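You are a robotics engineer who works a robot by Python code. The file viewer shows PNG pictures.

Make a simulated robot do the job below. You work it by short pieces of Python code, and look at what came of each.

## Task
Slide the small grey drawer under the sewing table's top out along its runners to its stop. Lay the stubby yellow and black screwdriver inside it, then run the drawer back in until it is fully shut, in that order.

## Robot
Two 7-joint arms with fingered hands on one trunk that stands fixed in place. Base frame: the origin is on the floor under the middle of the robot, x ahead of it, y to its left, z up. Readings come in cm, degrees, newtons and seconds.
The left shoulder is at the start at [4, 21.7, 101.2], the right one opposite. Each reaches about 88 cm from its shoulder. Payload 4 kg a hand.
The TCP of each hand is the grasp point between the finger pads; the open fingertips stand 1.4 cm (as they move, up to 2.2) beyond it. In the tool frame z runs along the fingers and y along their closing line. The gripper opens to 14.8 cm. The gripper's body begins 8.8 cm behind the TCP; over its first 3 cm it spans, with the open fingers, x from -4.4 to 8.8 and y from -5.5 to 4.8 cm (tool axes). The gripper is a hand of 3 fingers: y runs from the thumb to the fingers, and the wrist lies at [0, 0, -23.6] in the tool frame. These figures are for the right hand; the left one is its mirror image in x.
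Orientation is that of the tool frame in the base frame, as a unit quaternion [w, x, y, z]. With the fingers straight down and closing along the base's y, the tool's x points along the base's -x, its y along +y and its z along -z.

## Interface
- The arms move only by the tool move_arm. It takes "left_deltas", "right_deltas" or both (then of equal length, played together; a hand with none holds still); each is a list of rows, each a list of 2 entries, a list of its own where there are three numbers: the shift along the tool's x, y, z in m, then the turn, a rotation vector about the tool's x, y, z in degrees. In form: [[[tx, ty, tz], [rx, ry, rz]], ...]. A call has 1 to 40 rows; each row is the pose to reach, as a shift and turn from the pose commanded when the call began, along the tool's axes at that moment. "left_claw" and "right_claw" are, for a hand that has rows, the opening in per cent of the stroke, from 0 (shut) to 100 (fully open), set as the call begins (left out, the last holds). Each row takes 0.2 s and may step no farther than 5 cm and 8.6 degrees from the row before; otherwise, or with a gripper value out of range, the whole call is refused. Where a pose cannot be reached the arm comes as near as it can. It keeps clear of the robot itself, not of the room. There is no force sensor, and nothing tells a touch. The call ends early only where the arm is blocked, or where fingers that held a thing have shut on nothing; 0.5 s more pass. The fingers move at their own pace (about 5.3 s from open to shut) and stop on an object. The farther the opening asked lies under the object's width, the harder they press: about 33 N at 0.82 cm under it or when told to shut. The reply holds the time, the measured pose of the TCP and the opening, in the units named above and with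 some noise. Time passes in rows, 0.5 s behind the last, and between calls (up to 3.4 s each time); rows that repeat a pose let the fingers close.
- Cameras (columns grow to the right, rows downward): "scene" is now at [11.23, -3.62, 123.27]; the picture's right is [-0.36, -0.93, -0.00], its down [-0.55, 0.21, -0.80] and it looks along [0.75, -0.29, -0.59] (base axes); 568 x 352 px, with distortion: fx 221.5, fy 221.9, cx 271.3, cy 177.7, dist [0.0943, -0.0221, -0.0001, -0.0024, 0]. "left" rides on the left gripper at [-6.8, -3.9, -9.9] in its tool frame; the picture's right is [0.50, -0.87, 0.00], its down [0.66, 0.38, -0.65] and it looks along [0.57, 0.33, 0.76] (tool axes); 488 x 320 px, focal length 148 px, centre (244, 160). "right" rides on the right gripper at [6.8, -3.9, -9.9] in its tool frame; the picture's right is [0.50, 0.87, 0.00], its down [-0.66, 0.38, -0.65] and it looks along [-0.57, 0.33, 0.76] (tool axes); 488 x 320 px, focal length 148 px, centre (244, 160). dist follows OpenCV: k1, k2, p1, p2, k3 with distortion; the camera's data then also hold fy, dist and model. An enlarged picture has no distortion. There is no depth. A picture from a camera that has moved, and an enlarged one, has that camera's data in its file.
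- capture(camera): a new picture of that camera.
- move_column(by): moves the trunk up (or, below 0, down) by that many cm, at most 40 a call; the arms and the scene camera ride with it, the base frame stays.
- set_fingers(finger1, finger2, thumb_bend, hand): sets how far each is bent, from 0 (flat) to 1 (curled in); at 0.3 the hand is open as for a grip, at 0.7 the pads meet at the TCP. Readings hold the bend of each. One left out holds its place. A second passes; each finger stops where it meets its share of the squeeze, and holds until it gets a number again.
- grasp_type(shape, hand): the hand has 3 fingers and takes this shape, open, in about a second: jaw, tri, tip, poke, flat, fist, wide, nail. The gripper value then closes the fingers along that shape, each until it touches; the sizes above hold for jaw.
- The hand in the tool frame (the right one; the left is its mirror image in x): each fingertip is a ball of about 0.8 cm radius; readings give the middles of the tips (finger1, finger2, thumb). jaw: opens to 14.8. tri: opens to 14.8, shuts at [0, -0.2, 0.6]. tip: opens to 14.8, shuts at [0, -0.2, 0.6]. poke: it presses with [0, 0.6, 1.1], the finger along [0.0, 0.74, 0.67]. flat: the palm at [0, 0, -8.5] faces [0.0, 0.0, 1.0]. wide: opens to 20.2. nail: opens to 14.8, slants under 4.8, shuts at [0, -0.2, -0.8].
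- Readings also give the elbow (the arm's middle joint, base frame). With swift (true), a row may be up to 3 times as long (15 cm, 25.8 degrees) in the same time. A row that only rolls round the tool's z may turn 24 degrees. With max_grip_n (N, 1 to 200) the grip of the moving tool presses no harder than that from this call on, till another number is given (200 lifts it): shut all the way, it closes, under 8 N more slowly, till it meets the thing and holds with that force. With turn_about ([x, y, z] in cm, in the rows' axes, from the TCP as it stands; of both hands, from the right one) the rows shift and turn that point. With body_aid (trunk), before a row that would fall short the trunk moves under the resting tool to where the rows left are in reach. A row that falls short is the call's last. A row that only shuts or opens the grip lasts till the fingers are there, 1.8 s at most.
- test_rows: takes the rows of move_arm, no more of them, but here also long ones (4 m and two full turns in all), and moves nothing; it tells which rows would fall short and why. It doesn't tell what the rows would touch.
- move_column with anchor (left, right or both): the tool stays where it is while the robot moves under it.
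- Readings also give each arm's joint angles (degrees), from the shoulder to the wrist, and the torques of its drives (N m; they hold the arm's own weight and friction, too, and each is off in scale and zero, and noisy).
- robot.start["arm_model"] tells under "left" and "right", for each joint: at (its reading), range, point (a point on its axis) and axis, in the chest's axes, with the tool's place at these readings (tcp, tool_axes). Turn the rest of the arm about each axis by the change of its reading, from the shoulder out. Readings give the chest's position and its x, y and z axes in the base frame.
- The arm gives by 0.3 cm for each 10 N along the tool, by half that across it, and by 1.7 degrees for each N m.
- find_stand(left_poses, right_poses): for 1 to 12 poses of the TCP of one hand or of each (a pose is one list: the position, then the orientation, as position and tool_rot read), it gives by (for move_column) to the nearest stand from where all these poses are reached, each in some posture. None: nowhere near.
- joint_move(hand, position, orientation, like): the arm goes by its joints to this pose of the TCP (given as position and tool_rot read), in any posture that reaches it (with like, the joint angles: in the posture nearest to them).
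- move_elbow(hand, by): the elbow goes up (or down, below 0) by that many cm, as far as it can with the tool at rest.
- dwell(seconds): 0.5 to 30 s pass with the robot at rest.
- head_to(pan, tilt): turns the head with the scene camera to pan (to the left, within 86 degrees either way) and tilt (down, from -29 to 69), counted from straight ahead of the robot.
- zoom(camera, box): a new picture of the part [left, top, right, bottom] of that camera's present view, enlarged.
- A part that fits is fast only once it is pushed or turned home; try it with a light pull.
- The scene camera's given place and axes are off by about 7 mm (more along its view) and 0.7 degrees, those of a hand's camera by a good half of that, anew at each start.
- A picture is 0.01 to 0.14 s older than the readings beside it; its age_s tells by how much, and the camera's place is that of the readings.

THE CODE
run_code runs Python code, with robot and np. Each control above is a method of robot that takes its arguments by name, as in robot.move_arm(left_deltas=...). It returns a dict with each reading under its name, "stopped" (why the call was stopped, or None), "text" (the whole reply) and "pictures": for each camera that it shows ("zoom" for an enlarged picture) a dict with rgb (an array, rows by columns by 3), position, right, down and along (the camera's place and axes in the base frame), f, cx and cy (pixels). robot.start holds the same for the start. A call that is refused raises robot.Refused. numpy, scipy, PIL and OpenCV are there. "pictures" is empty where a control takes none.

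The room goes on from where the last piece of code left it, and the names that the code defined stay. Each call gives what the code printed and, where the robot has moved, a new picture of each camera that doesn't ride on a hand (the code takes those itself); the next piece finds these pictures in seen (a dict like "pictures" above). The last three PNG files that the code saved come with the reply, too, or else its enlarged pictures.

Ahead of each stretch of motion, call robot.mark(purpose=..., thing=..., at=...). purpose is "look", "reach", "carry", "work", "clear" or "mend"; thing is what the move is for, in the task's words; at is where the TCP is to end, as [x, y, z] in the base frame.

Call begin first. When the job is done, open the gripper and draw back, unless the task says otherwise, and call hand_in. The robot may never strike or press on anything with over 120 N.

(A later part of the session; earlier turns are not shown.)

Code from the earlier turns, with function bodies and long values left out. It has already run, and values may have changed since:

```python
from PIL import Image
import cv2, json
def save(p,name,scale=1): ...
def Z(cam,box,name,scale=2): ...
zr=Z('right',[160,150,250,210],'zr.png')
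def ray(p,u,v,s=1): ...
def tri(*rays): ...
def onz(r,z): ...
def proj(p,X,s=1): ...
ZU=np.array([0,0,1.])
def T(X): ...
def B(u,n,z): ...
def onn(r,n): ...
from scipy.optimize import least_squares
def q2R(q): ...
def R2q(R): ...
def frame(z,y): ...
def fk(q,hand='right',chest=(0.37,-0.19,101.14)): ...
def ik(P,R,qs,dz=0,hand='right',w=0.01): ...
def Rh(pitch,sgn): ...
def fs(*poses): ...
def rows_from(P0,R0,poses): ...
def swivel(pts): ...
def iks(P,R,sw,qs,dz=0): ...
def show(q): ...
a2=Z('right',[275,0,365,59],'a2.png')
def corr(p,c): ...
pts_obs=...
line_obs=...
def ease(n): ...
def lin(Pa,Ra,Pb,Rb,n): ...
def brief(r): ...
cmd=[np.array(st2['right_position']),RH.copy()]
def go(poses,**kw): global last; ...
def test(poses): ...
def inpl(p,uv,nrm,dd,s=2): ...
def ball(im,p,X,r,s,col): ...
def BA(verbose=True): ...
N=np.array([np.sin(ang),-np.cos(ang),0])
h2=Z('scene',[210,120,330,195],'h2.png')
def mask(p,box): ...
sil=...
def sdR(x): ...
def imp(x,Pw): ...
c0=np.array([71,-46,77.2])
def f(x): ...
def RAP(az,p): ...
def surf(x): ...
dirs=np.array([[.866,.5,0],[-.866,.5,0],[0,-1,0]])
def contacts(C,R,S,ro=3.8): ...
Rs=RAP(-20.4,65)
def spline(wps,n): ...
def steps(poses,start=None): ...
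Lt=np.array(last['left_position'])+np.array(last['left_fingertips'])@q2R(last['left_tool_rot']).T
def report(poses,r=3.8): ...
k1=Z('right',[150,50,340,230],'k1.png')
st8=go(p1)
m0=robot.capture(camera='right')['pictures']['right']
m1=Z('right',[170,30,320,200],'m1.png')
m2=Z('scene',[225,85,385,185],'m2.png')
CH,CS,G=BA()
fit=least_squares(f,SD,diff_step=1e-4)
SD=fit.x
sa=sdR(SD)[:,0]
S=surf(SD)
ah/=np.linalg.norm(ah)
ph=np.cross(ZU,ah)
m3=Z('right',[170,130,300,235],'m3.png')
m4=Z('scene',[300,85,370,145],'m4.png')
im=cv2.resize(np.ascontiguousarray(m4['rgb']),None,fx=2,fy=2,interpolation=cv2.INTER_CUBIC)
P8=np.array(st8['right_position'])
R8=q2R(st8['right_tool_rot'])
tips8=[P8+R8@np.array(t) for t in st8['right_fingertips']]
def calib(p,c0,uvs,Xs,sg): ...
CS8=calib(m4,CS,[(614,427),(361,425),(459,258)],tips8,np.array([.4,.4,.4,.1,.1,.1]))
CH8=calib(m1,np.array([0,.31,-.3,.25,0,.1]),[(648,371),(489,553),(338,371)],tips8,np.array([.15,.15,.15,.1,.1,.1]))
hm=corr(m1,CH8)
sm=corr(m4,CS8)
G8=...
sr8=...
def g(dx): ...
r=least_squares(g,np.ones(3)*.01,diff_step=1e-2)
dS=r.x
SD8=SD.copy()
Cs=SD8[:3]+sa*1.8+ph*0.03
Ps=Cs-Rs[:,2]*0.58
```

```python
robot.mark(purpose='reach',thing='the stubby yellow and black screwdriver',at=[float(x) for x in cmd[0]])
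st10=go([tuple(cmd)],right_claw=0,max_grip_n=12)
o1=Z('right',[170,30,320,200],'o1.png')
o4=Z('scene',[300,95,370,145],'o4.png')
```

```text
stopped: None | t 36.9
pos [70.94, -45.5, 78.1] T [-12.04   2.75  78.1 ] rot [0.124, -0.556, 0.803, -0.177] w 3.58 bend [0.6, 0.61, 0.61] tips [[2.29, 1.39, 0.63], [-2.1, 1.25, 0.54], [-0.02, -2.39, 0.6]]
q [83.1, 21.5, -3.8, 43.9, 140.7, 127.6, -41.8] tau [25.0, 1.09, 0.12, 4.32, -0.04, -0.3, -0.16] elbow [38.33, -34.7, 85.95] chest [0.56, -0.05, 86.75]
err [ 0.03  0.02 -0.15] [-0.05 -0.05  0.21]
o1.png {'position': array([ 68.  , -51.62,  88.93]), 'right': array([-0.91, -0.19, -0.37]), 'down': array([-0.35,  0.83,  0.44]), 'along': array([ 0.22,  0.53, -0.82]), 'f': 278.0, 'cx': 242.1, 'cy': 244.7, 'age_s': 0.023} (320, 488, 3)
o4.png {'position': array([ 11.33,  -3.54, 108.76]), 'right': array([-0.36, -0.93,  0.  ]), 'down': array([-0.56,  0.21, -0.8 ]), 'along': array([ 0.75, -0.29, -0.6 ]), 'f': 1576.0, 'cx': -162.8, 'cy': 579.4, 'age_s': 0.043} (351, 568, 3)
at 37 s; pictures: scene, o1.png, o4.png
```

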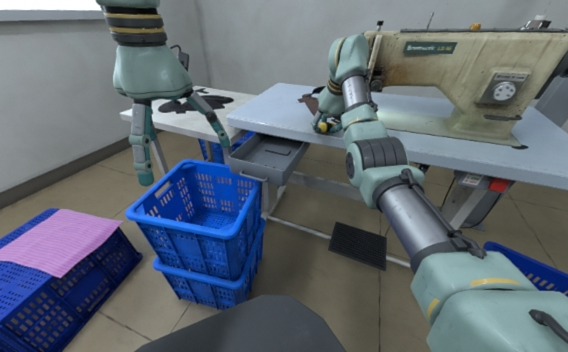

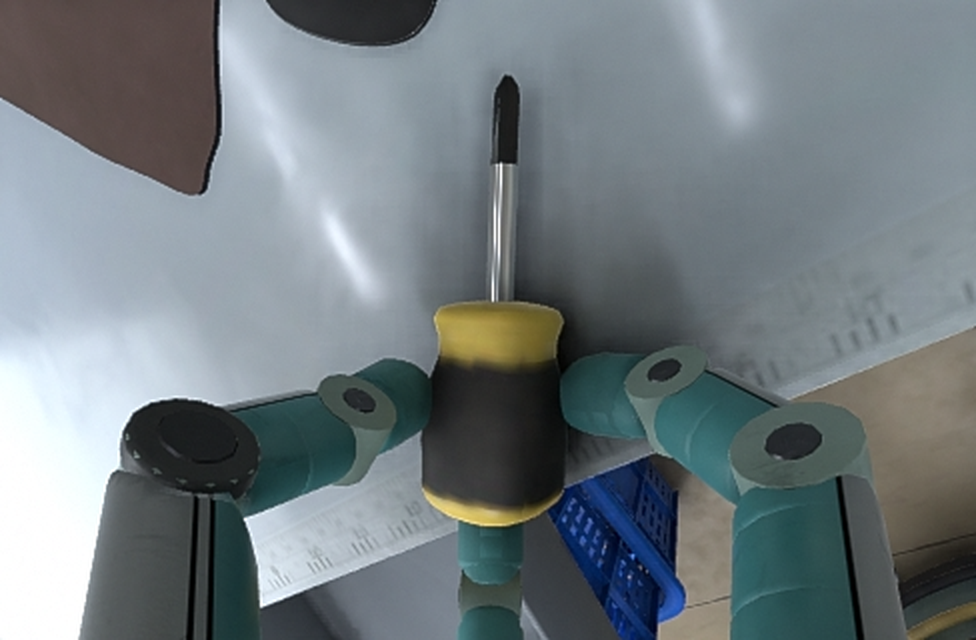

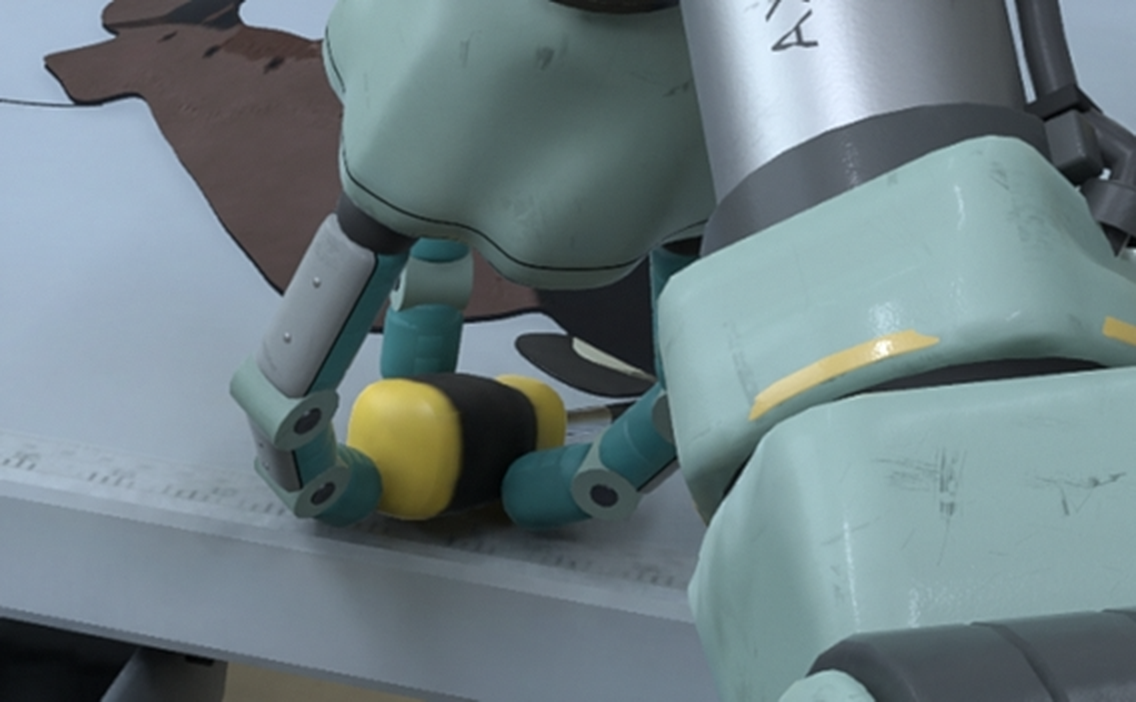

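```python
Rp=RAP(-35,65); Pl=B(2.0,-5.9,67.42)-Rp[:,2]*0.58
tipT=Rs.T@(G8['tip'][0]-cmd[0]); ST=(surf(SD8)-cmd[0])@Rs
t0=T(cmd[0]); tl=T(Pl)
p2=spline([[*t0,-20.4,65],[t0[0]+0.1,t0[1]-0.7,80.4,-20.8,65],[-6,-3.5,81,-27,65],[tl[0]-0.8,tl[1]-1.0,78.3,-34,65],[tl[0],tl[1]-0.6,71.2,-35,65]],20)
print(steps(p2))
for P,R in p2+[(Pl,Rp)]:
    print(T(P),'tip',T(P+R@tipT),'low',(ST@R.T+P)[:,2].min().round(1),'reach',np.linalg.norm(P-R[:,2]*23.6-[4,-21.6,87.1]).round(1),'thumbkn',T(P+R@[0,-6.4,-3.8]).round(1),'cam',T(P+R@[7.5,-5.5,-9]).round(1))
tr=robot.test_rows(right_deltas=rows_from(*cmd,p2+[(Pl,Rp)]))['text']; print(tr)
```

```text
(np.float64(1.968154339649055), np.float64(1.6261886828628749))
[-12.07   2.66  78.63] tip [-15.97   8.98  77.29] low 76.4 reach 62.4 thumbkn [-10.3   6.5  84.8] cam [-18.4   6.9  89.1]
[-12.05   2.47  79.43] tip [-15.96   8.79  78.09] low 77.2 reach 62.4 thumbkn [-10.3   6.3  85.6] cam [-18.4   6.7  89.9]
[-12.     2.15  80.31] tip [-15.93   8.45  78.96] low 78.1 reach 62.3 thumbkn [-10.2   6.   86.5] cam [-18.3   6.4  90.8]
[-11.78   1.58  80.54] tip [-15.76   7.86  79.2 ] low 78.3 reach 62.0 thumbkn [-10.1   5.4  86.7] cam [-18.1   5.7  91. ]
[-11.03   0.63  80.72] tip [-15.1    6.84  79.38] low 78.5 reach 61.6 thumbkn [-9.4  4.5 86.9] cam [-17.4   4.7  91.2]
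[-9.75 -0.59 80.87] tip [-13.97   5.53  79.52] low 78.6 reach 61.2 thumbkn [-8.2  3.3 87. ] cam [-16.3   3.3  91.3]
[-8.24 -1.85 80.95] tip [-12.61   4.16  79.61] low 78.7 reach 60.9 thumbkn [-6.8  2.1 87.1] cam [-14.8   1.9  91.4]
[-6.74 -2.99 80.99] tip [-11.26   2.91  79.65] low 78.7 reach 60.9 thumbkn [-5.4  1.  87.1] cam [-13.4   0.6  91.5]
[-5.38 -3.9  80.97] tip [-10.03   1.88  79.63] low 78.7 reach 61.0 thumbkn [-4.1  0.1 87.1] cam [-12.2  -0.5  91.5]
[-3.79 -4.83 80.73] tip [-8.6   0.83 79.39] low 78.5 reach 61.2 thumbkn [-2.6 -0.8 86.9] cam [-10.7  -1.6  91.2]
[-2.1  -5.74 80.29] tip [-7.07 -0.22 78.94] low 78.0 reach 61.5 thumbkn [-1.  -1.7 86.4] cam [-9.1 -2.7 90.8]
[-0.54 -6.5  79.68] tip [-5.66 -1.11 78.33] low 77.4 reach 61.9 thumbkn [ 0.4 -2.4 85.8] cam [-7.6 -3.6 90.2]
[ 0.64 -7.   78.94] tip [-4.58 -1.72 77.6 ] low 76.7 reach 62.3 thumbkn [ 1.5 -2.9 85.1] cam [-6.4 -4.3 89.4]
[ 1.22 -7.14 78.13] tip [-4.06 -1.92 76.78] low 75.9 reach 62.5 thumbkn [ 2.1 -3.  84.3] cam [-5.9 -4.5 88.6]
[ 1.53 -7.13 76.85] tip [-3.78 -1.94 75.5 ] low 74.6 reach 62.5 thumbkn [ 2.3 -3.  83. ] cam [-5.6 -4.5 87.3]
[ 1.75 -7.08 75.23] tip [-3.59 -1.92 73.88] low 73.0 reach 62.4 thumbkn [ 2.5 -3.  81.4] cam [-5.4 -4.5 85.7]
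[ 1.88 -6.99 73.71] tip [-3.47 -1.84 72.36] low 71.5 reach 62.4 thumbkn [ 2.7 -2.9 79.9] cam [-5.3 -4.5 84.2]
[ 1.94 -6.89 72.48] tip [-3.42 -1.74 71.13] low 70.2 reach 62.4 thumbkn [ 2.7 -2.8 78.6] cam [-5.2 -4.4 83. ]
[ 1.95 -6.79 71.63] tip [-3.41 -1.65 70.28] low 69.4 reach 62.4 thumbkn [ 2.7 -2.7 77.8] cam [-5.2 -4.3 82.1]
[ 1.96 -6.74 71.2 ] tip [-3.41 -1.6  69.85] low 68.9 reach 62.4 thumbkn [ 2.7 -2.6 77.3] cam [-5.2 -4.2 81.7]
[ 1.96 -6.14 67.95] tip [-3.41 -1.   66.6 ] low 65.7 reach 62.6 thumbkn [ 2.7 -2.  74.1] cam [-5.2 -3.6 78.4]
every row is in reach
right fingertips at the last pose, as now bent (base frame): [[72.6, -30.5, 66.8], [75.1, -27.0, 66.9], [76.7, -30.6, 68.4]]
at 37 s; pictures: scene
```

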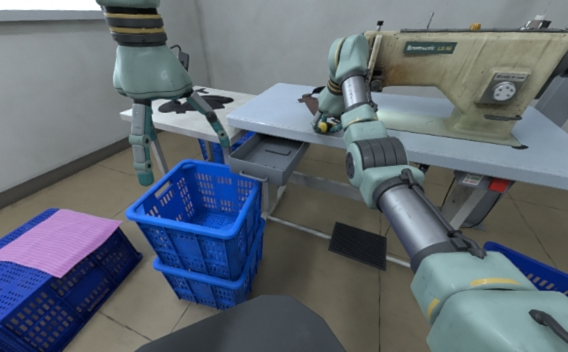

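```python
robot.mark(purpose='carry',thing='the stubby yellow and black screwdriver',at=[float(x) for x in Pl])
st11=go(p2)
q1=Z('right',[130,10,360,220],'q1.png')
q4=Z('scene',[228,122,318,186],'q4.png')
```

```text
stopped: None | t 42.0
pos [74.17, -28.67, 71.23] T [ 2.06 -6.99 71.23] rot [0.1, -0.453, 0.864, -0.194] w 3.57 bend [0.6, 0.61, 0.61] tips [[2.29, 1.31, 0.61], [-2.04, 1.19, 0.59], [-0.02, -2.39, 0.6]]
q [76.6, 3.5, -6.5, 44.4, 130.2, 123.6, -11.2] tau [26.77, 0.66, 0.04, 4.51, -0.29, -0.47, -0.15] elbow [40.28, -23.89, 81.48] chest [0.47, -0.07, 86.93]
err [-0.1   0.25  0.03] [ 0.22  0.03 -0.34]
q1.png {'position': array([ 69.84, -33.86,  81.87]), 'right': array([-0.93,  0.04, -0.37]), 'down': array([-0.14,  0.89,  0.43]), 'along': array([ 0.34,  0.45, -0.82]), 'f': 225.0, 'cx': 242.5, 'cy': 228.6, 'age_s': 0.033} (320, 488, 3)
q4.png {'position': array([ 11.35,  -3.46, 109.03]), 'right': array([-0.36, -0.93,  0.  ]), 'down': array([-0.56,  0.21, -0.8 ]), 'along': array([ 0.75, -0.29, -0.6 ]), 'f': 1222.3, 'cx': 274.1, 'cy': 305.1, 'age_s': 0.019} (351, 568, 3)
at 42 s; pictures: scene, q1.png, q4.png
```

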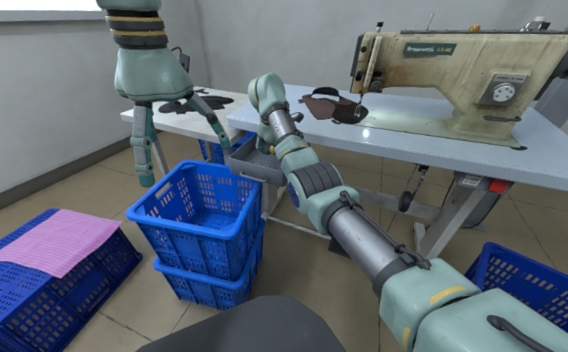

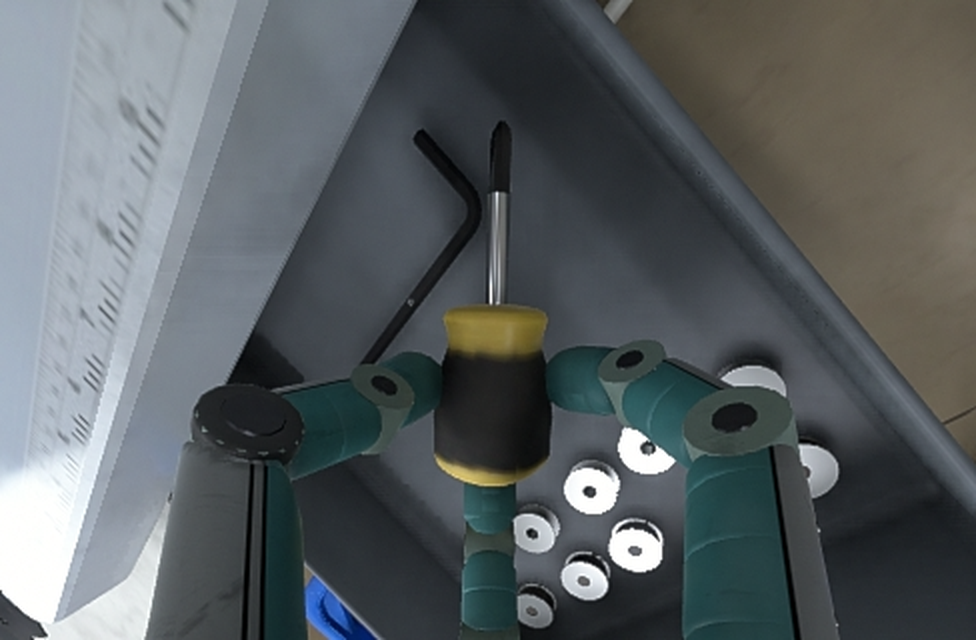

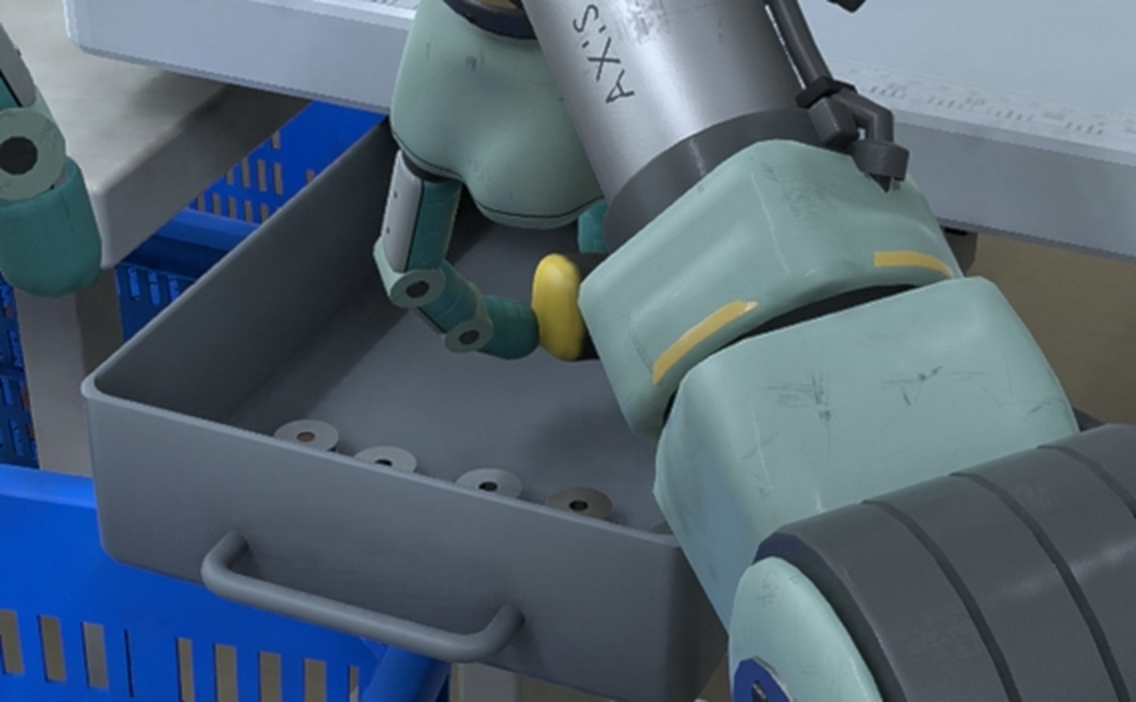

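```python
P11=np.array(st11['right_position']);R11=q2R(st11['right_tool_rot']); tips11=[P11+R11@np.array(t) for t in st11['right_fingertips']]
print(proj(corr(q4,CS8),tips11[1],2),proj(corr(q4,CS),tips11[1],2),[proj(corr(q1,CH8),t,2) for t in tips11])
CS11=calib(q4,CS8,[(510,329)],[tips11[1]],np.array([.4,.4,.4,.1,.1,.1]))
hq=corr(q1,CH8); sq=corr(q4,CS11)
for n,a,b in [('b2',(532,534),(384,463)),('b3',(589,492),(488,486)),('b4',(648,449),(578,505))]:
    X,e=tri(ray(hq,*a,2),ray(sq,*b,2)); print(n,T(X),e)
for n,a,b in [('key end',(420,136),(760,299)),('key bend',(472,208),(730,335))]:
    X,e=tri(ray(hq,*a,2),ray(corr(h2,CS11),*b,2)); print(n,T(X),e)
print('b2 by hand views',T(tri(ray(hq,532,534,2),ray(corr(m3,CH8),476,390,2))[0]))
print('right rim',T(onz(ray(hq,740,185,2),71.4)),'table edge',T(onz(ray(hq,205,175,2),75.7)))
for d in dirs: print('open tip',T(Pl+Rp@(d*3.3+[0,0,.6])))
```

```text
[515.23 339.52] [520.25 323.12] [array([575.54, 386.03]), array([492.42, 483.12]), array([418.24, 391.21])]
[ 0.03 -0.18  0.67 -0.09 -0.2   0.13] 0.008969416405225417
b2 [  6.79 -11.61  66.5 ] [0.05, 0.05]
b3 [  3.3  -11.4   66.48] [0.1, 0.1]
b4 [  0.35 -11.22  66.47] [0.13, 0.13]
key end [-0.81  1.83 66.2 ] [0.16, 0.16]
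key bend [-0.51 -0.84 65.93] [0.21, 0.21]
b2 by hand views [  7.44 -11.87  65.73]
right rim [-5.7  -6.42 71.4 ] table edge [-0.03 -0.27 75.7 ]
open tip [-1.08 -6.84 66.7 ]
open tip [ 4.54 -7.88 66.7 ]
open tip [ 2.55 -2.95 68.8 ]
at 42 s; pictures: none, as the robot has not moved
```

```python
Pl=Pl+np.array([0,0,-0.12])
robot.mark(purpose='carry',thing='the stubby yellow and black screwdriver',at=[float(x) for x in Pl])
st12=go(lin(*cmd,Pl,Rp,6))
s1=Z('right',[130,10,360,220],'s1.png')
s4=Z('scene',[228,122,318,186],'s4.png')
```

```text
stopped: None | t 43.7
pos [74.76, -29.29, 67.89] T [ 2.05 -6.13 67.89] rot [0.101, -0.453, 0.864, -0.193] w 3.57 bend [0.6, 0.61, 0.61] tips [[2.29, 1.29, 0.53], [-2.04, 1.19, 0.59], [-0.02, -2.39, 0.6]]
q [73.9, 3.1, -3.8, 43.1, 131.3, 117.4, -8.4] tau [27.2, -0.36, -0.14, 4.3, -0.34, -0.55, -0.06] elbow [39.79, -23.37, 79.75] chest [0.47, -0.07, 86.93]
err [0.07 0.06 0.06] [ 0.17 -0.12 -0.31]
s1.png {'position': array([ 70.19, -34.48,  78.59]), 'right': array([-0.93,  0.04, -0.37]), 'down': array([-0.14,  0.89,  0.43]), 'along': array([ 0.34,  0.45, -0.82]), 'f': 225.0, 'cx': 242.5, 'cy': 228.6, 'age_s': 0.03} (320, 488, 3)
s4.png {'position': array([ 11.35,  -3.46, 109.03]), 'right': array([-0.36, -0.93,  0.  ]), 'down': array([-0.56,  0.21, -0.8 ]), 'along': array([ 0.75, -0.29, -0.6 ]), 'f': 1222.3, 'cx': 274.1, 'cy': 305.1, 'age_s': 0.05} (351, 568, 3)
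at 44 s; pictures: scene, s1.png, s4.png
```

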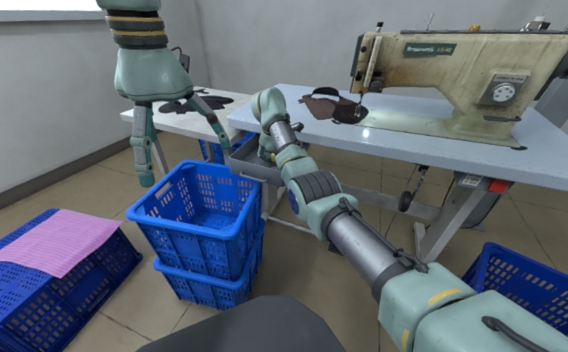

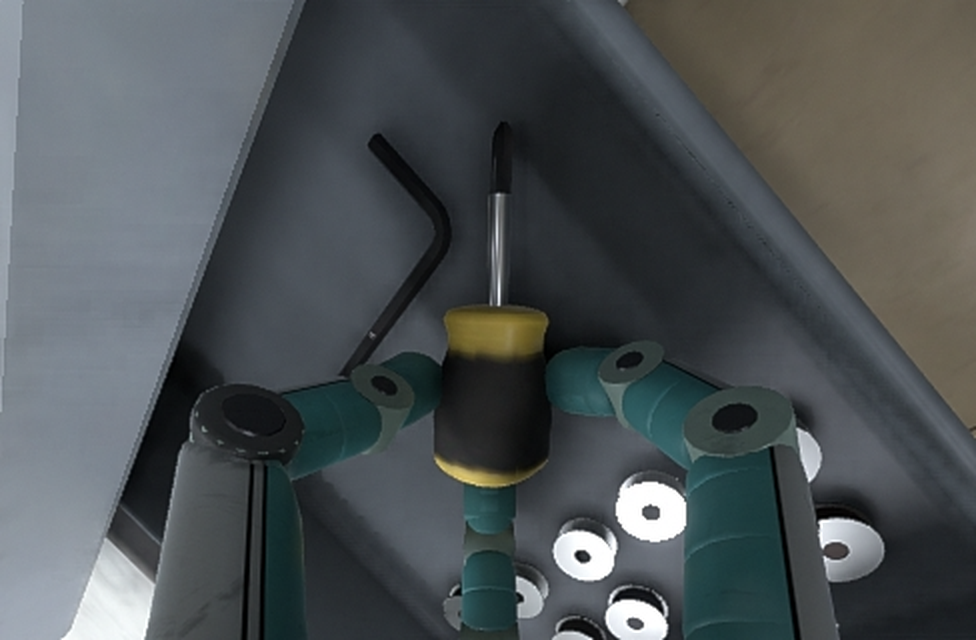

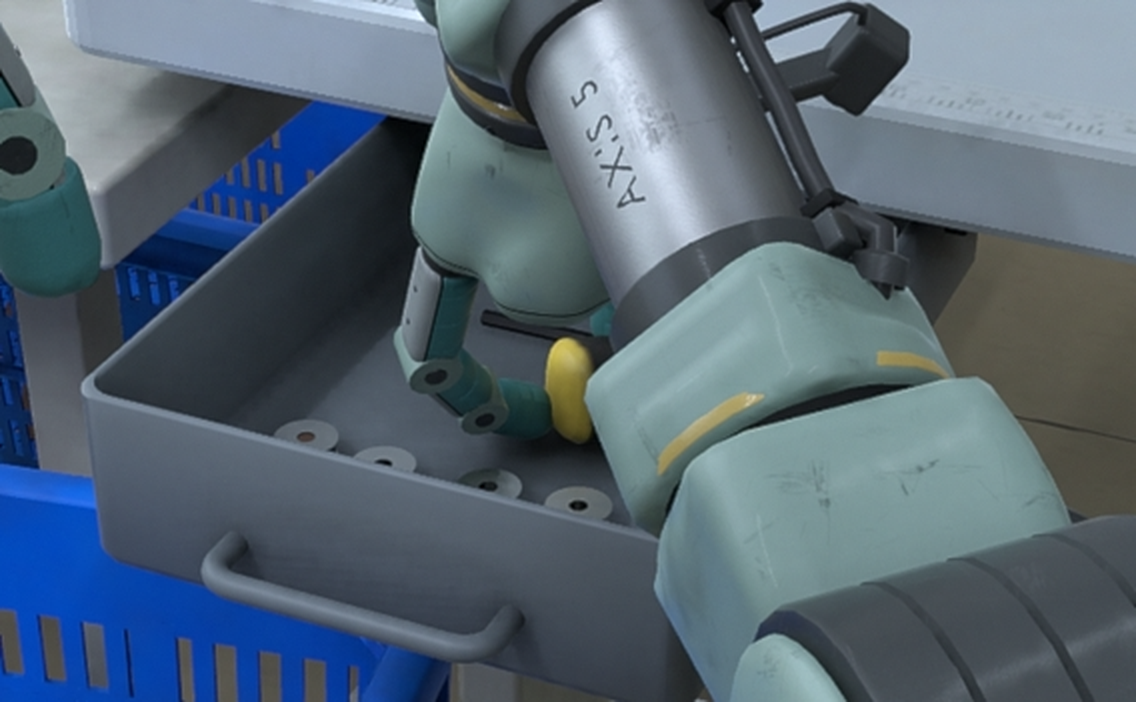

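```python
P12=np.array(st12['right_position']);R12=q2R(st12['right_tool_rot']); tips12=[P12+R12@np.array(t) for t in st12['right_fingertips']]
CS12=calib(s4,CS11,[(523,410)],[tips12[1]],np.array([.4,.4,.4,.1,.1,.1]))
CH12=calib(s1,CH8,[(578,381),(490,483),(412,385)],tips12,np.array([.15,.15,.15,.05,.05,.05]))
hs=corr(s1,CH12); ss=corr(s4,CS12)
for n,a,b,c in [('b3',(582,556),(488,486),(589,492)),('b4',(651,513),(578,505),(648,449))]:
    X,e=tri(ray(hs,*a,2),ray(ss,*b,2)); print(n,T(X),e,T(tri(ray(hs,*a,2),ray(hq,*c,2))[0]))
for n,a,b in [('key end',(376,141),(760,299)),('key bend',(442,229),(730,335))]:
    X,e=tri(ray(hs,*a,2),ray(corr(h2,CS12),*b,2)); print(n,T(X),e)
print('low',(ST@R12.T+P12)[:,2].min())
print('bobbin dia',np.linalg.norm(onz(ray(hs,553,552,2),66.5)-onz(ray(hs,612,560,2),66.5)))
t1=Z('right',[250,180,320,226],'t1.png')
```

```text
[ 0.03 -0.26  0.66 -0.08 -0.2   0.13] 0.0024903242636895584
[-0.26  0.13  0.02  0.27 -0.01  0.09] 0.11073382071509741
b3 [  3.36 -11.27  66.52] [0.11, 0.11] [  3.47 -11.37  66.47]
b4 [  0.44 -11.09  66.53] [0.17, 0.17] [  0.54 -11.18  66.55]
key end [-0.84  1.57 66.49] [0.22, 0.22]
key bend [-0.54 -1.06 66.21] [0.26, 0.26]
low 65.64475914873843
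bobbin dia 1.9665605287264623
t1.png {'position': array([ 70.19, -34.48,  78.59]), 'right': array([-0.93,  0.04, -0.37]), 'down': array([-0.14,  0.89,  0.43]), 'along': array([ 0.34,  0.45, -0.82]), 'f': 1027.4, 'cx': -41.2, 'cy': -139.1, 'age_s': 0.03} (320, 488, 3)
at 44 s; pictures: t1.png
```

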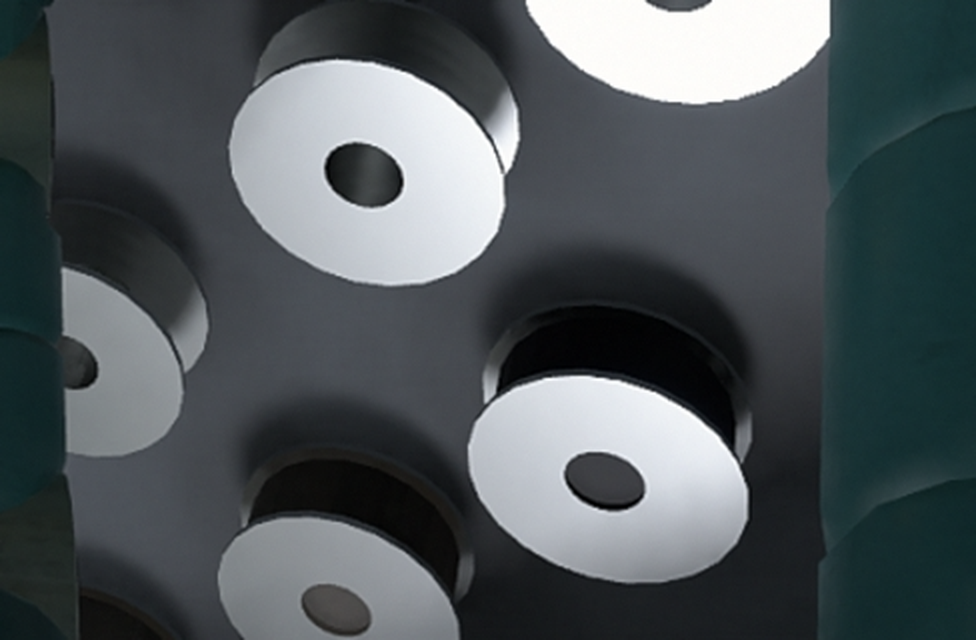

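```python
ht=corr(t1,CH12); Xt=onz(ray(ht,600,372,2),66.5); o,d=ray(ht,612,302,2); k=np.linalg.norm((Xt-o)[:2])/np.linalg.norm(d[:2]); zf=(o+k*d)[2]; print('floor',zf)
if zf>65.35:
    robot.mark(purpose='clear',thing='the stubby yellow and black screwdriver',at=[float(x) for x in Pl])
    st13=go([tuple(cmd)],right_claw=36)
    u1=Z('right',[130,10,360,220],'u1.png')
    u4=Z('scene',[228,122,318,186],'u4.png')
```

```text
floor 65.71810638411858
stopped: None | t 44.9
pos [74.77, -29.26, 67.93] T [ 2.07 -6.15 67.93] rot [0.1, -0.453, 0.864, -0.194] w 5.22 bend [0.56, 0.56, 0.56] tips [[2.98, 1.71, 0.62], [-2.99, 1.72, 0.62], [0.06, -3.44, 0.56]]
q [73.9, 3.1, -3.8, 43.1, 131.3, 117.3, -8.3] tau [26.2, 0.48, -0.33, 4.58, -0.25, -0.33, -0.11] elbow [40.05, -23.43, 79.52] chest [0.46, -0.07, 86.93]
err [0.08 0.09 0.1 ] [ 0.22  0.03 -0.34]
u1.png {'position': array([ 70.2 , -34.45,  78.63]), 'right': array([-0.93,  0.04, -0.37]), 'down': array([-0.14,  0.89,  0.43]), 'along': array([ 0.34,  0.45, -0.82]), 'f': 225.0, 'cx': 242.5, 'cy': 228.6, 'age_s': 0.029} (320, 488, 3)
u4.png {'position': array([ 11.34,  -3.45, 109.03]), 'right': array([-0.36, -0.93,  0.  ]), 'down': array([-0.56,  0.21, -0.8 ]), 'along': array([ 0.75, -0.29, -0.6 ]), 'f': 1222.3, 'cx': 274.1, 'cy': 305.1, 'age_s': 0.048} (351, 568, 3)
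at 45 s; pictures: scene, u1.png, u4.png
```

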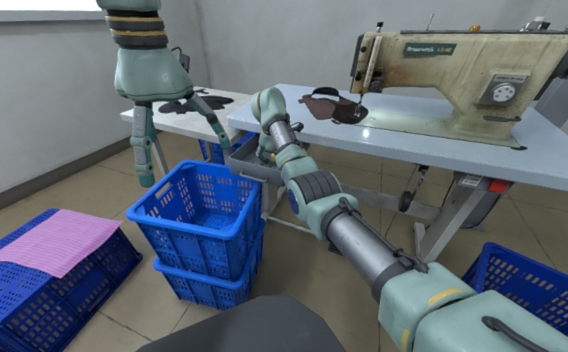

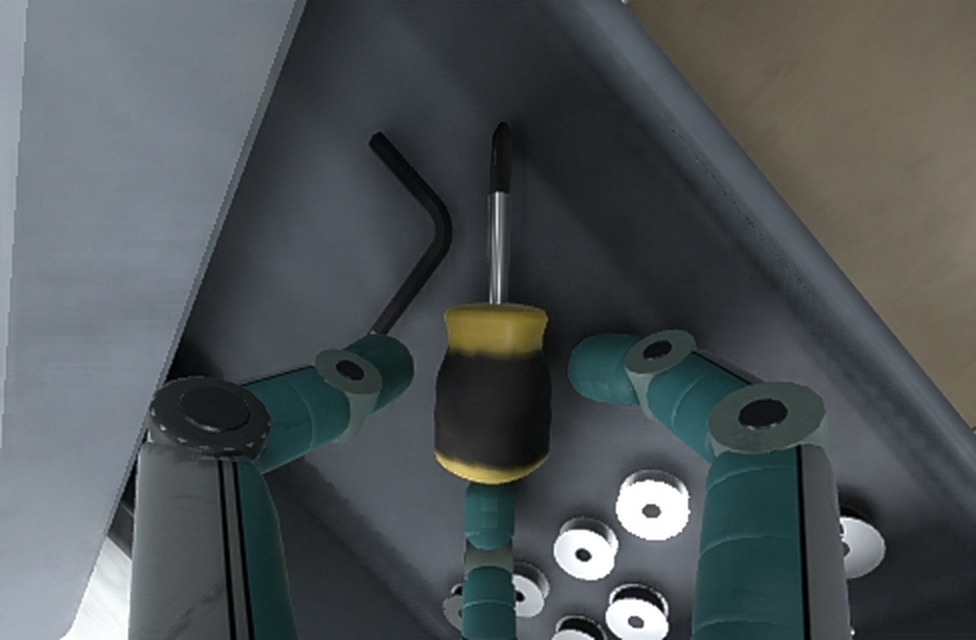

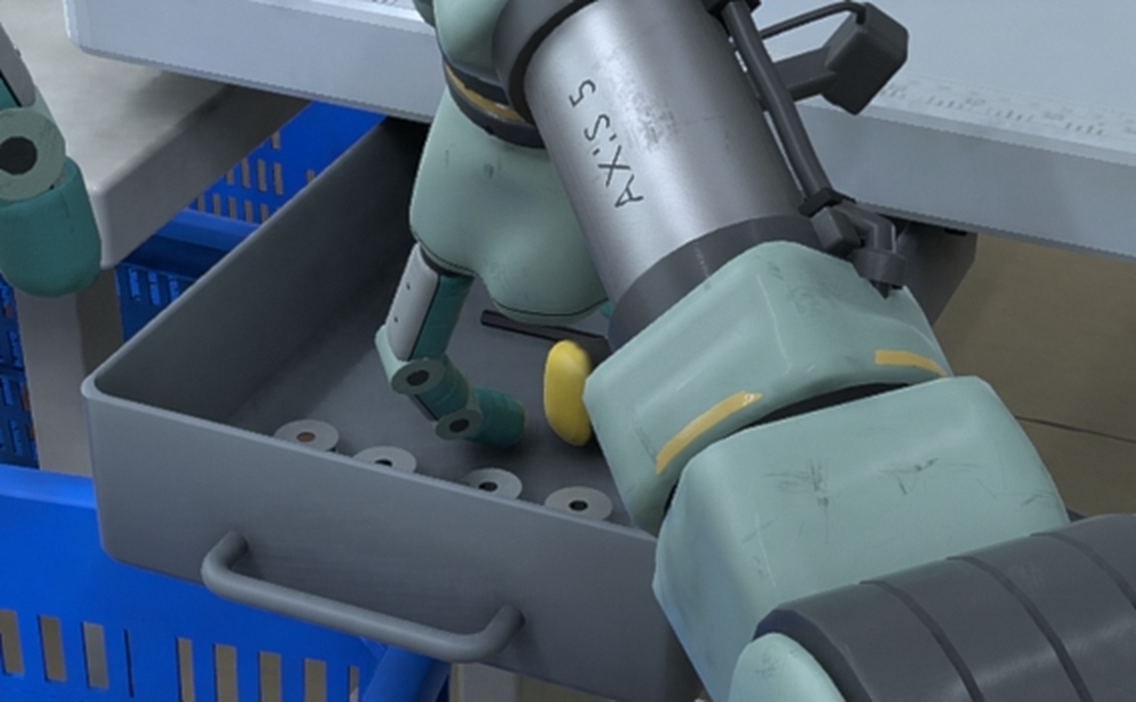

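```python
Pup=cmd[0]-Rp[:,2]*6.0
tu=T(Pup); RC=RAP(-35.5,6); Pc0=B(4.05,-23.8,67.27)
p3=spline([[*tu,-35,65],[0.8,-13.5,75.4,-25,36],[0.8,-19.5,75.0,-22,14],[2.2,-23.6,71.8,-27,7],[*T(Pc0),-35.5,6]],19)
print(steps(p3,(Pup,Rp)))
for P,R in p3:
    w=P-R[:,2]*23.6
    dl=min(np.linalg.norm(P-R[:,2]*k-np.r_[t[:2],max(t[2],(P-R[:,2]*k)[2])]) for t in Lt for k in (10,15,20,23.6))
    print(T(P).round(1),'tip',T(P+R@[1.5,1.8,1]).round(1),'knuckle',T(P+R@[5.3,3.6,-4]).round(1),'body',T(P+R@[0,4.8,-9]).round(1),'wrist',w.round(0),round(dl,1))
Pc1=B(4.05,0.3,67.27)
test([(Pup,Rp)]+p3+lin(Pc0,RC,Pc1,RC,12))
```

```text
(np.float64(2.160273650277734), np.float64(6.188393023686194))
[ 1.5 -8.8 73.4] tip [-0.2 -9.7 71.7] knuckle [ -4.7 -12.7  75.4] body [ -0.1 -16.9  79.3] wrist [ 64. -22.  95.] 20.0
[ 1.4 -9.1 73.7] tip [-0.3 -9.9 71.9] knuckle [ -4.9 -13.   75.4] body [ -0.4 -17.5  79.3] wrist [ 63. -21.  94.] 18.8
[ 1.2 -9.6 74.1] tip [ -0.4 -10.2  72.3] knuckle [ -5.1 -13.4  75.5] body [ -0.8 -18.3  79.1] wrist [ 61. -21.  94.] 17.1
[  1.1 -10.4  74.5] tip [ -0.6 -10.8  72.6] knuckle [ -5.4 -14.1  75.5] body [ -1.4 -19.3  78.8] wrist [ 59. -20.  93.] 14.9
[  0.9 -11.4  75. ] tip [ -0.7 -11.5  73. ] knuckle [ -5.7 -14.9  75.4] body [ -2.  -20.6  78.3] wrist [ 56. -19.  92.] 12.5
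[  0.8 -12.5  75.3] tip [ -0.7 -12.4  73.3] knuckle [ -6.  -15.8  75.2] body [ -2.5 -21.9  77.6] wrist [ 53. -18.  91.] 10.3
[  0.8 -13.6  75.4] tip [ -0.7 -13.3  73.4] knuckle [ -6.  -16.8  74.8] body [ -2.8 -23.1  76.7] wrist [ 51. -17.  89.] 8.5
[  0.8 -14.9  75.4] tip [ -0.6 -14.4  73.3] knuckle [ -6.1 -17.9  74.2] body [ -3.  -24.4  75.6] wrist [ 49. -16.  87.] 7.6
[  0.8 -16.3  75.3] tip [ -0.5 -15.6  73.3] knuckle [ -6.1 -19.   73.6] body [ -3.1 -25.7  74.6] wrist [ 47. -14.  85.] 7.9
[  0.8 -17.8  75.2] tip [ -0.4 -16.9  73.2] knuckle [ -6.  -20.2  73.1] body [ -3.2 -27.   73.5] wrist [ 45. -13.  83.] 9.2
[  0.8 -19.2  75. ] tip [ -0.4 -18.2  73. ] knuckle [ -6.  -21.5  72.6] body [ -3.2 -28.3  72.7] wrist [ 44. -12.  81.] 10.8
[  1.  -20.8  74.5] tip [ -0.2 -19.7  72.6] knuckle [ -5.7 -23.   71.8] body [ -2.8 -29.8  71.6] wrist [ 42. -11.  79.] 12.1
[  1.5 -22.6  73.4] tip [  0.4 -21.3  71.4] knuckle [ -5.1 -24.8  70.4] body [ -2.  -31.5  70. ] wrist [42. -8. 77.] 13.8
[  2.1 -23.6  72. ] tip [  1.  -22.4  70.1] knuckle [ -4.3 -26.   68.9] body [ -0.9 -32.6  68.3] wrist [42. -6. 75.] 15.7
[  2.7 -23.7  70.6] tip [  1.5 -22.5  68.7] knuckle [ -3.6 -26.4  67.5] body [  0.  -32.8  66.9] wrist [42. -5. 73.] 17.1
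[  3.2 -23.8  69.4] tip [  1.9 -22.6  67.5] knuckle [ -3.  -26.7  66.2] body [  0.9 -32.9  65.6] wrist [43. -4. 72.] 18.4
[  3.6 -23.8  68.3] tip [  2.3 -22.7  66.5] knuckle [ -2.5 -26.9  65.2] body [  1.6 -33.   64.5] wrist [44. -3. 71.] 19.6
[  3.9 -23.8  67.6] tip [  2.6 -22.7  65.7] knuckle [ -2.1 -27.1  64.5] body [  2.1 -33.1  63.8] wrist [44. -2. 70.] 20.3
[  4.1 -23.8  67.3] tip [  2.7 -22.7  65.4] knuckle [ -1.9 -27.2  64.1] body [  2.4 -33.1  63.4] wrist [45. -2. 70.] 20.7
every row is in reach
right fingertips at the last pose, as now bent (base frame): [[79.3, -35.0, 65.5], [82.8, -30.1, 65.5], [81.5, -32.9, 70.6]]
at 45 s; pictures: scene
```

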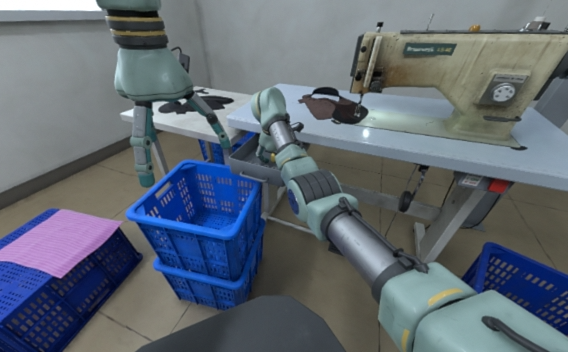

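```python
p3=spline([[*tu,-35,65],[-0.3,-13.2,75.7,-17,36],[-0.3,-19.5,75.5,-15,14],[1.8,-23.6,72.0,-23,7],[*T(Pc0),-35.5,6]],20)
print(steps(p3,(Pup,Rp)))
dls=[min(np.linalg.norm(P-R[:,2]*k-np.r_[t[:2],max(t[2],(P-R[:,2]*k)[2])]) for t in Lt for k in (10,15,20,23.6)) for P,R in p3]; print(np.round(dls,1))
tr=robot.test_rows(right_deltas=rows_from(*cmd,[(Pup,Rp)]+p3))['text']; print(tr)
if min(dls)>11.5 and tr.startswith('every'):
    robot.mark(purpose='clear',thing='the stubby yellow and black screwdriver',at=[float(x) for x in Pup])
    st14=go(lin(*cmd,Pup,Rp,5))
    v1=robot.capture(camera='right')['pictures']['right']; save(v1,'v1.png',2)
    if not st14['stopped']:
        robot.mark(purpose='reach',thing='the small grey drawer (its handle)',at=[float(x) for x in Pc0])
        st15=go(p3,right_claw=0,max_grip_n=25)
        w1=Z('right',[150,50,340,230],'w1.png')
        w4=Z('scene',[215,122,325,212],'w4.png')
```

```text
(np.float64(2.107595772188197), np.float64(6.569737835738319))
[20.1 19.1 17.7 16.  14.4 13.1 12.1 11.2 11.  11.6 12.5 13.1 13.8 15.1
 16.3 17.5 18.7 19.7 20.4 20.7]
every row is in reach
right fingertips at the last pose, as now bent (base frame): [[62.4, -17.8, 65.5], [65.9, -13.0, 65.5], [64.6, -15.7, 70.6]]
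at 45 s; pictures: scene
```

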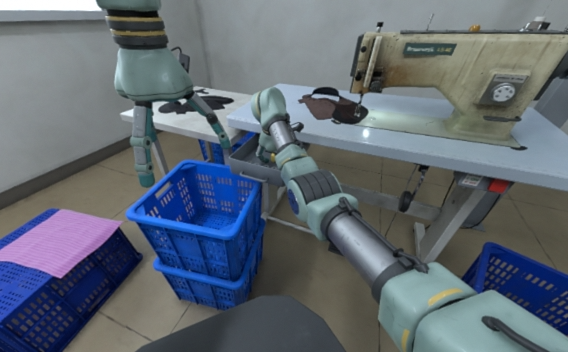

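```python
p3=spline([[*tu,-35,65],[-0.4,-13.2,75.7,-15.5,36],[-0.4,-19.5,75.5,-14,14],[1.8,-23.6,72.0,-23,7],[*T(Pc0),-35.5,6]],20)
robot.mark(purpose='clear',thing='the stubby yellow and black screwdriver',at=[float(x) for x in Pup])
st14=go(lin(*cmd,Pup,Rp,5))
v1=robot.capture(camera='right')['pictures']['right']; save(v1,'v1.png',2)
if not st14['stopped']:
    robot.mark(purpose='reach',thing='the small grey drawer (its handle)',at=[float(x) for x in Pc0])
    st15=go(p3,right_claw=0,max_grip_n=25)
    w1=Z('right',[150,50,340,230],'w1.png')
    w4=Z('scene',[215,122,325,212],'w4.png')
```

```text
stopped: None | t 46.4
pos [72.64, -27.85, 73.29] T [ 1.54 -8.65 73.29] rot [0.1, -0.453, 0.865, -0.194] w 5.24 bend [0.56, 0.56, 0.56] tips [[2.98, 1.71, 0.62], [-2.99, 1.72, 0.62], [0.06, -3.44, 0.56]]
q [75.3, 5.0, -11.2, 52.6, 127.3, 135.1, -16.4] tau [25.53, 0.58, 0.26, 3.89, -0.15, -0.35, -0.06] elbow [40.04, -24.12, 80.46] chest [0.48, -0.03, 87.09]
err [0.03 0.04 0.03] [ 0.2   0.04 -0.29]
stopped: None | t 51.9
pos [63.78, -15.11, 67.38] T [  4.15 -23.94  67.38] rot [0.304, -0.341, 0.661, -0.596] w 0.02 bend [0.7, 0.7, 0.7] tips [[0.62, 0.37, 0.71], [-0.74, 0.31, 0.7], [0.07, -0.82, 0.61]]
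q [36.3, 1.5, -43.3, 95.0, 89.7, 109.9, 25.3] tau [18.3, -2.43, 1.76, 3.6, -1.15, -0.63, -0.16] elbow [27.47, -20.58, 58.67] chest [0.38, 0.01, 87.0]
err [-0.03  0.18  0.11] [-0.06  0.19 -0.24]
w1.png {'position': array([ 52.2 , -15.03,  72.47]), 'right': array([-0.37, -0.36, -0.86]), 'down': array([-0.18,  0.93, -0.31]), 'along': array([ 0.91,  0.04, -0.41]), 'f': 262.6, 'cx': 242.2, 'cy': 195.6, 'age_s': 0.042} (320, 488, 3)
w4.png {'position': array([ 11.25,  -3.4 , 109.08]), 'right': array([-0.36, -0.93,  0.  ]), 'down': array([-0.55,  0.21, -0.8 ]), 'along': array([ 0.75, -0.29, -0.59]), 'f': 869.3, 'cx': 288.4, 'cy': 217.0, 'age_s': 0.028} (351, 568, 3)
at 52 s; pictures: scene, v1.png, w1.png, w4.png
```

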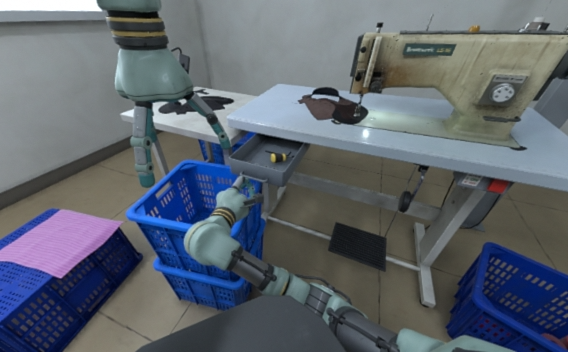

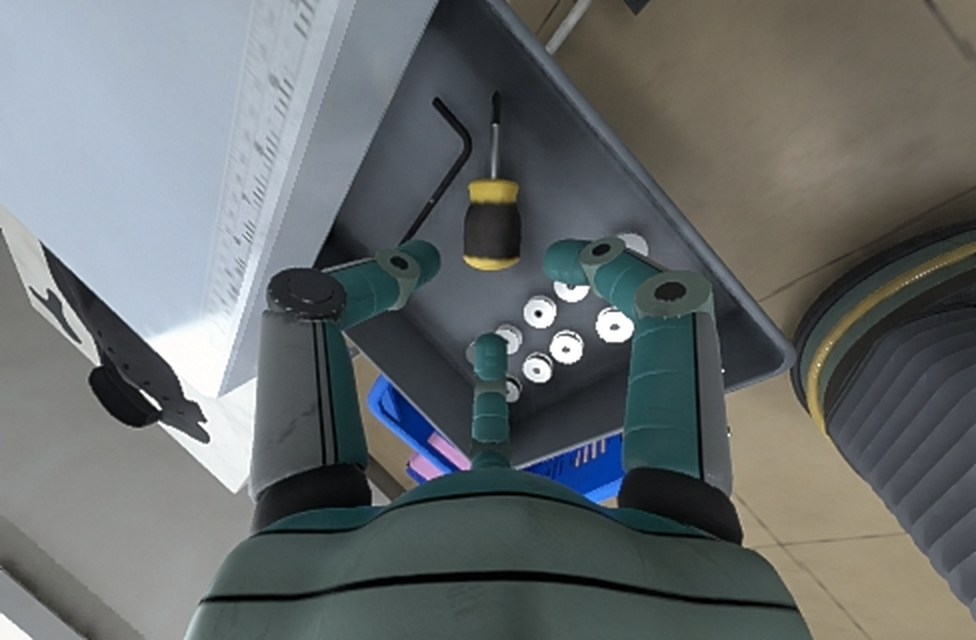

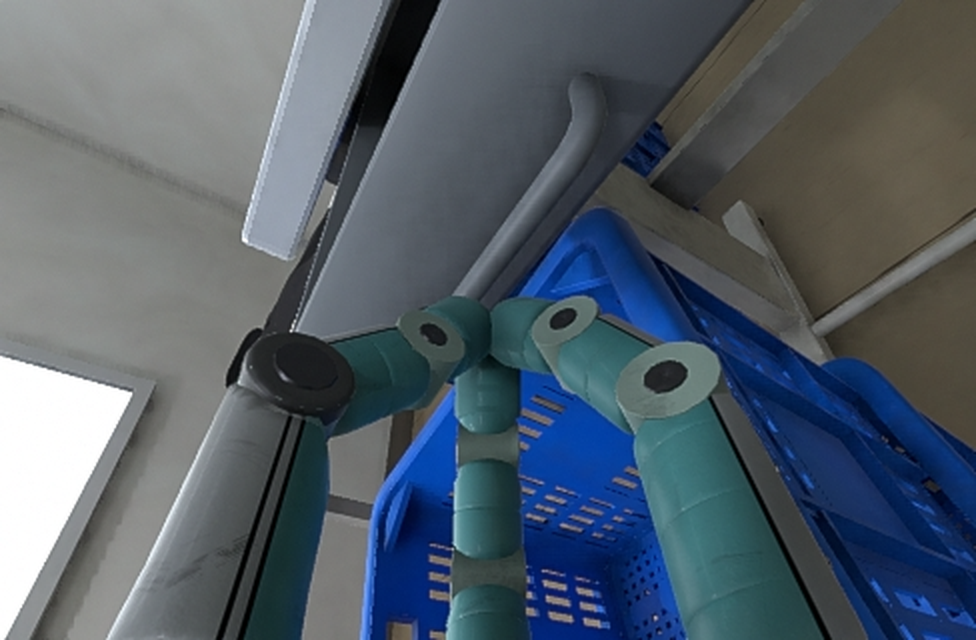

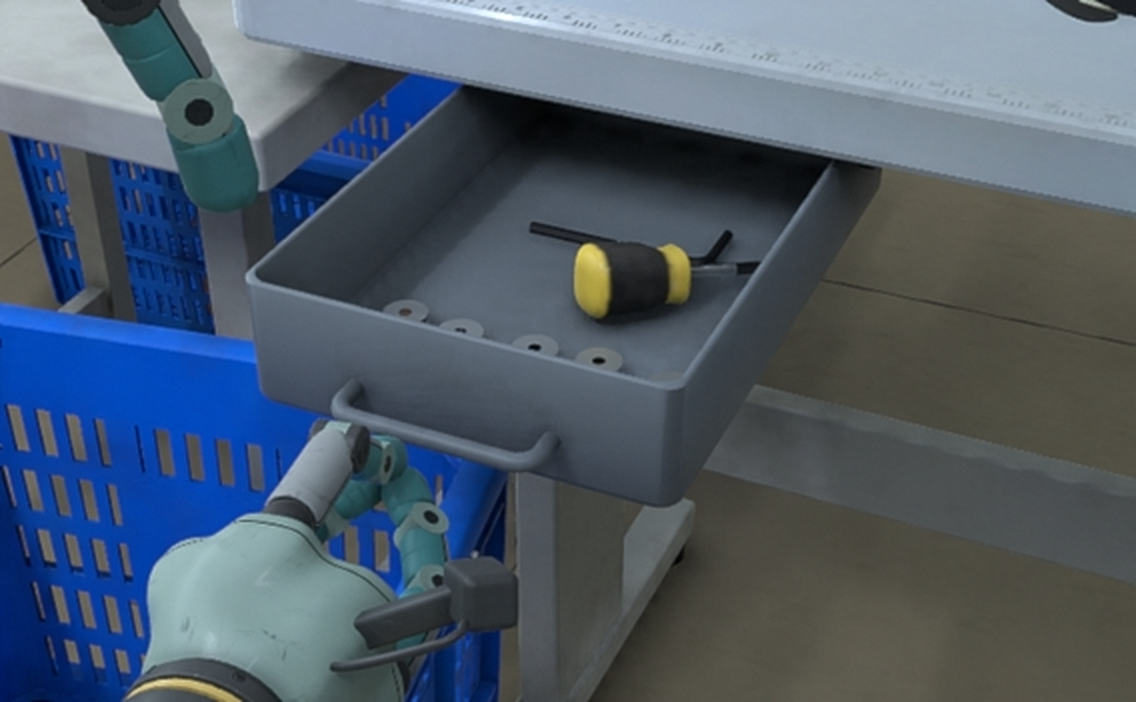

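```python
for c in (CH8,CH,np.array([0.06,0.31,-0.17,0.19,-0.23,0.07])):
    hw=corr(w1,c)
    print([T(onn(ray(hw,*uv,2),-20.45)) for uv in [(570,158),(520,222),(472,287)]],T(onn(ray(hw,585,87,2),-18.5)),T(onn(ray(hw,400,97,2),-18.5)),T(onn(ray(hw,680,95,2),-18.3)))
    hk=corr(k1,c)
    print('   k1',[T(onn(ray(hk,*uv,2),-20.45)) for uv in [(566,225),(430,398)]],T(onn(ray(hk,581,143,2),-18.5)),T(onn(ray(hk,390,97,2),-18.5)),T(onn(ray(hk,727,105,2),-18.3)))
```

```text
[array([  0.34, -20.45,  67.65]), array([  2.38, -20.45,  67.7 ]), array([  4.93, -20.45,  67.69])] [ -0.56 -18.5   67.63] [  1.97 -18.5   71.45] [ -1.58 -18.3   65.37]
   k1 [array([  0.24, -20.45,  67.45]), array([  6.14, -20.45,  67.56])] [ -0.67 -18.5   67.44] [  0.51 -18.5   71.27] [ -2.72 -18.3   65.23]
[array([  0.32, -20.45,  67.42]), array([  2.41, -20.45,  67.48]), array([  5.02, -20.45,  67.48])] [ -0.62 -18.5   67.42] [  1.95 -18.5   71.33] [ -1.66 -18.3   65.1 ]
   k1 [array([  0.26, -20.45,  67.2 ]), array([  6.34, -20.45,  67.33])] [ -0.7  -18.5   67.21] [  0.49 -18.5   71.16] [ -2.81 -18.3   64.94]
[array([  0.5 , -20.45,  67.38]), array([  2.57, -20.45,  67.43]), array([  5.15, -20.45,  67.43])] [ -0.4  -18.5   67.37] [  2.14 -18.5   71.23] [ -1.43 -18.3   65.09]
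   k1 [array([  0.4 , -20.45,  67.17]), array([  6.39, -20.45,  67.3 ])] [ -0.52 -18.5   67.18] [  0.66 -18.5   71.05] [ -2.58 -18.3   64.95]
at 52 s; pictures: none, as the robot has not moved
```

```python
Pc1=B(4.05,0.2,67.38)
pp=lin(cmd[0],RC,Pc1,RC,26)
pp=[(np.r_[P[:2],67.38],R) for P,R in pp]
robot.mark(purpose='work',thing='the small grey drawer: run it back in until shut',at=[float(x) for x in Pc1])
st16=go(pp)
print('lag',(Pc1-np.array(st16['right_position']))@N)
x1=Z('right',[150,50,340,230],'x1.png')
x2=Z('scene',[240,120,330,176],'x2.png')
```

```text
stopped: None | t 57.7
pos [80.4, -32.02, 67.39] T [ 4.16 -0.23 67.39] rot [0.304, -0.342, 0.66, -0.596] w 0.02 bend [0.7, 0.69, 0.7] tips [[0.6, 0.52, 0.7], [-0.56, 0.46, 0.72], [0.04, -0.63, 0.62]]
q [54.9, 12.7, -39.5, 56.6, 120.6, 71.5, 56.7] tau [26.44, 4.18, 3.45, 2.48, -1.59, -0.5, -0.06] elbow [34.86, -27.63, 68.37] chest [0.28, 0.15, 87.01]
err [-0.23  0.38  0.01] [-0.02  0.08 -0.36]
lag 0.4342654433552886
x1.png {'position': array([ 68.71, -31.97,  72.42]), 'right': array([-0.37, -0.36, -0.86]), 'down': array([-0.18,  0.93, -0.31]), 'along': array([ 0.91,  0.04, -0.41]), 'f': 262.6, 'cx': 242.2, 'cy': 195.6, 'age_s': 0.028} (320, 488, 3)
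x2.png {'position': array([ 11.19,  -3.36, 109.17]), 'right': array([-0.36, -0.93,  0.  ]), 'down': array([-0.55,  0.21, -0.8 ]), 'along': array([ 0.75, -0.29, -0.59]), 'f': 1399.9, 'cx': 197.9, 'cy': 361.7, 'age_s': 0.047} (351, 568, 3)
at 58 s; pictures: scene, x1.png, x2.png
```

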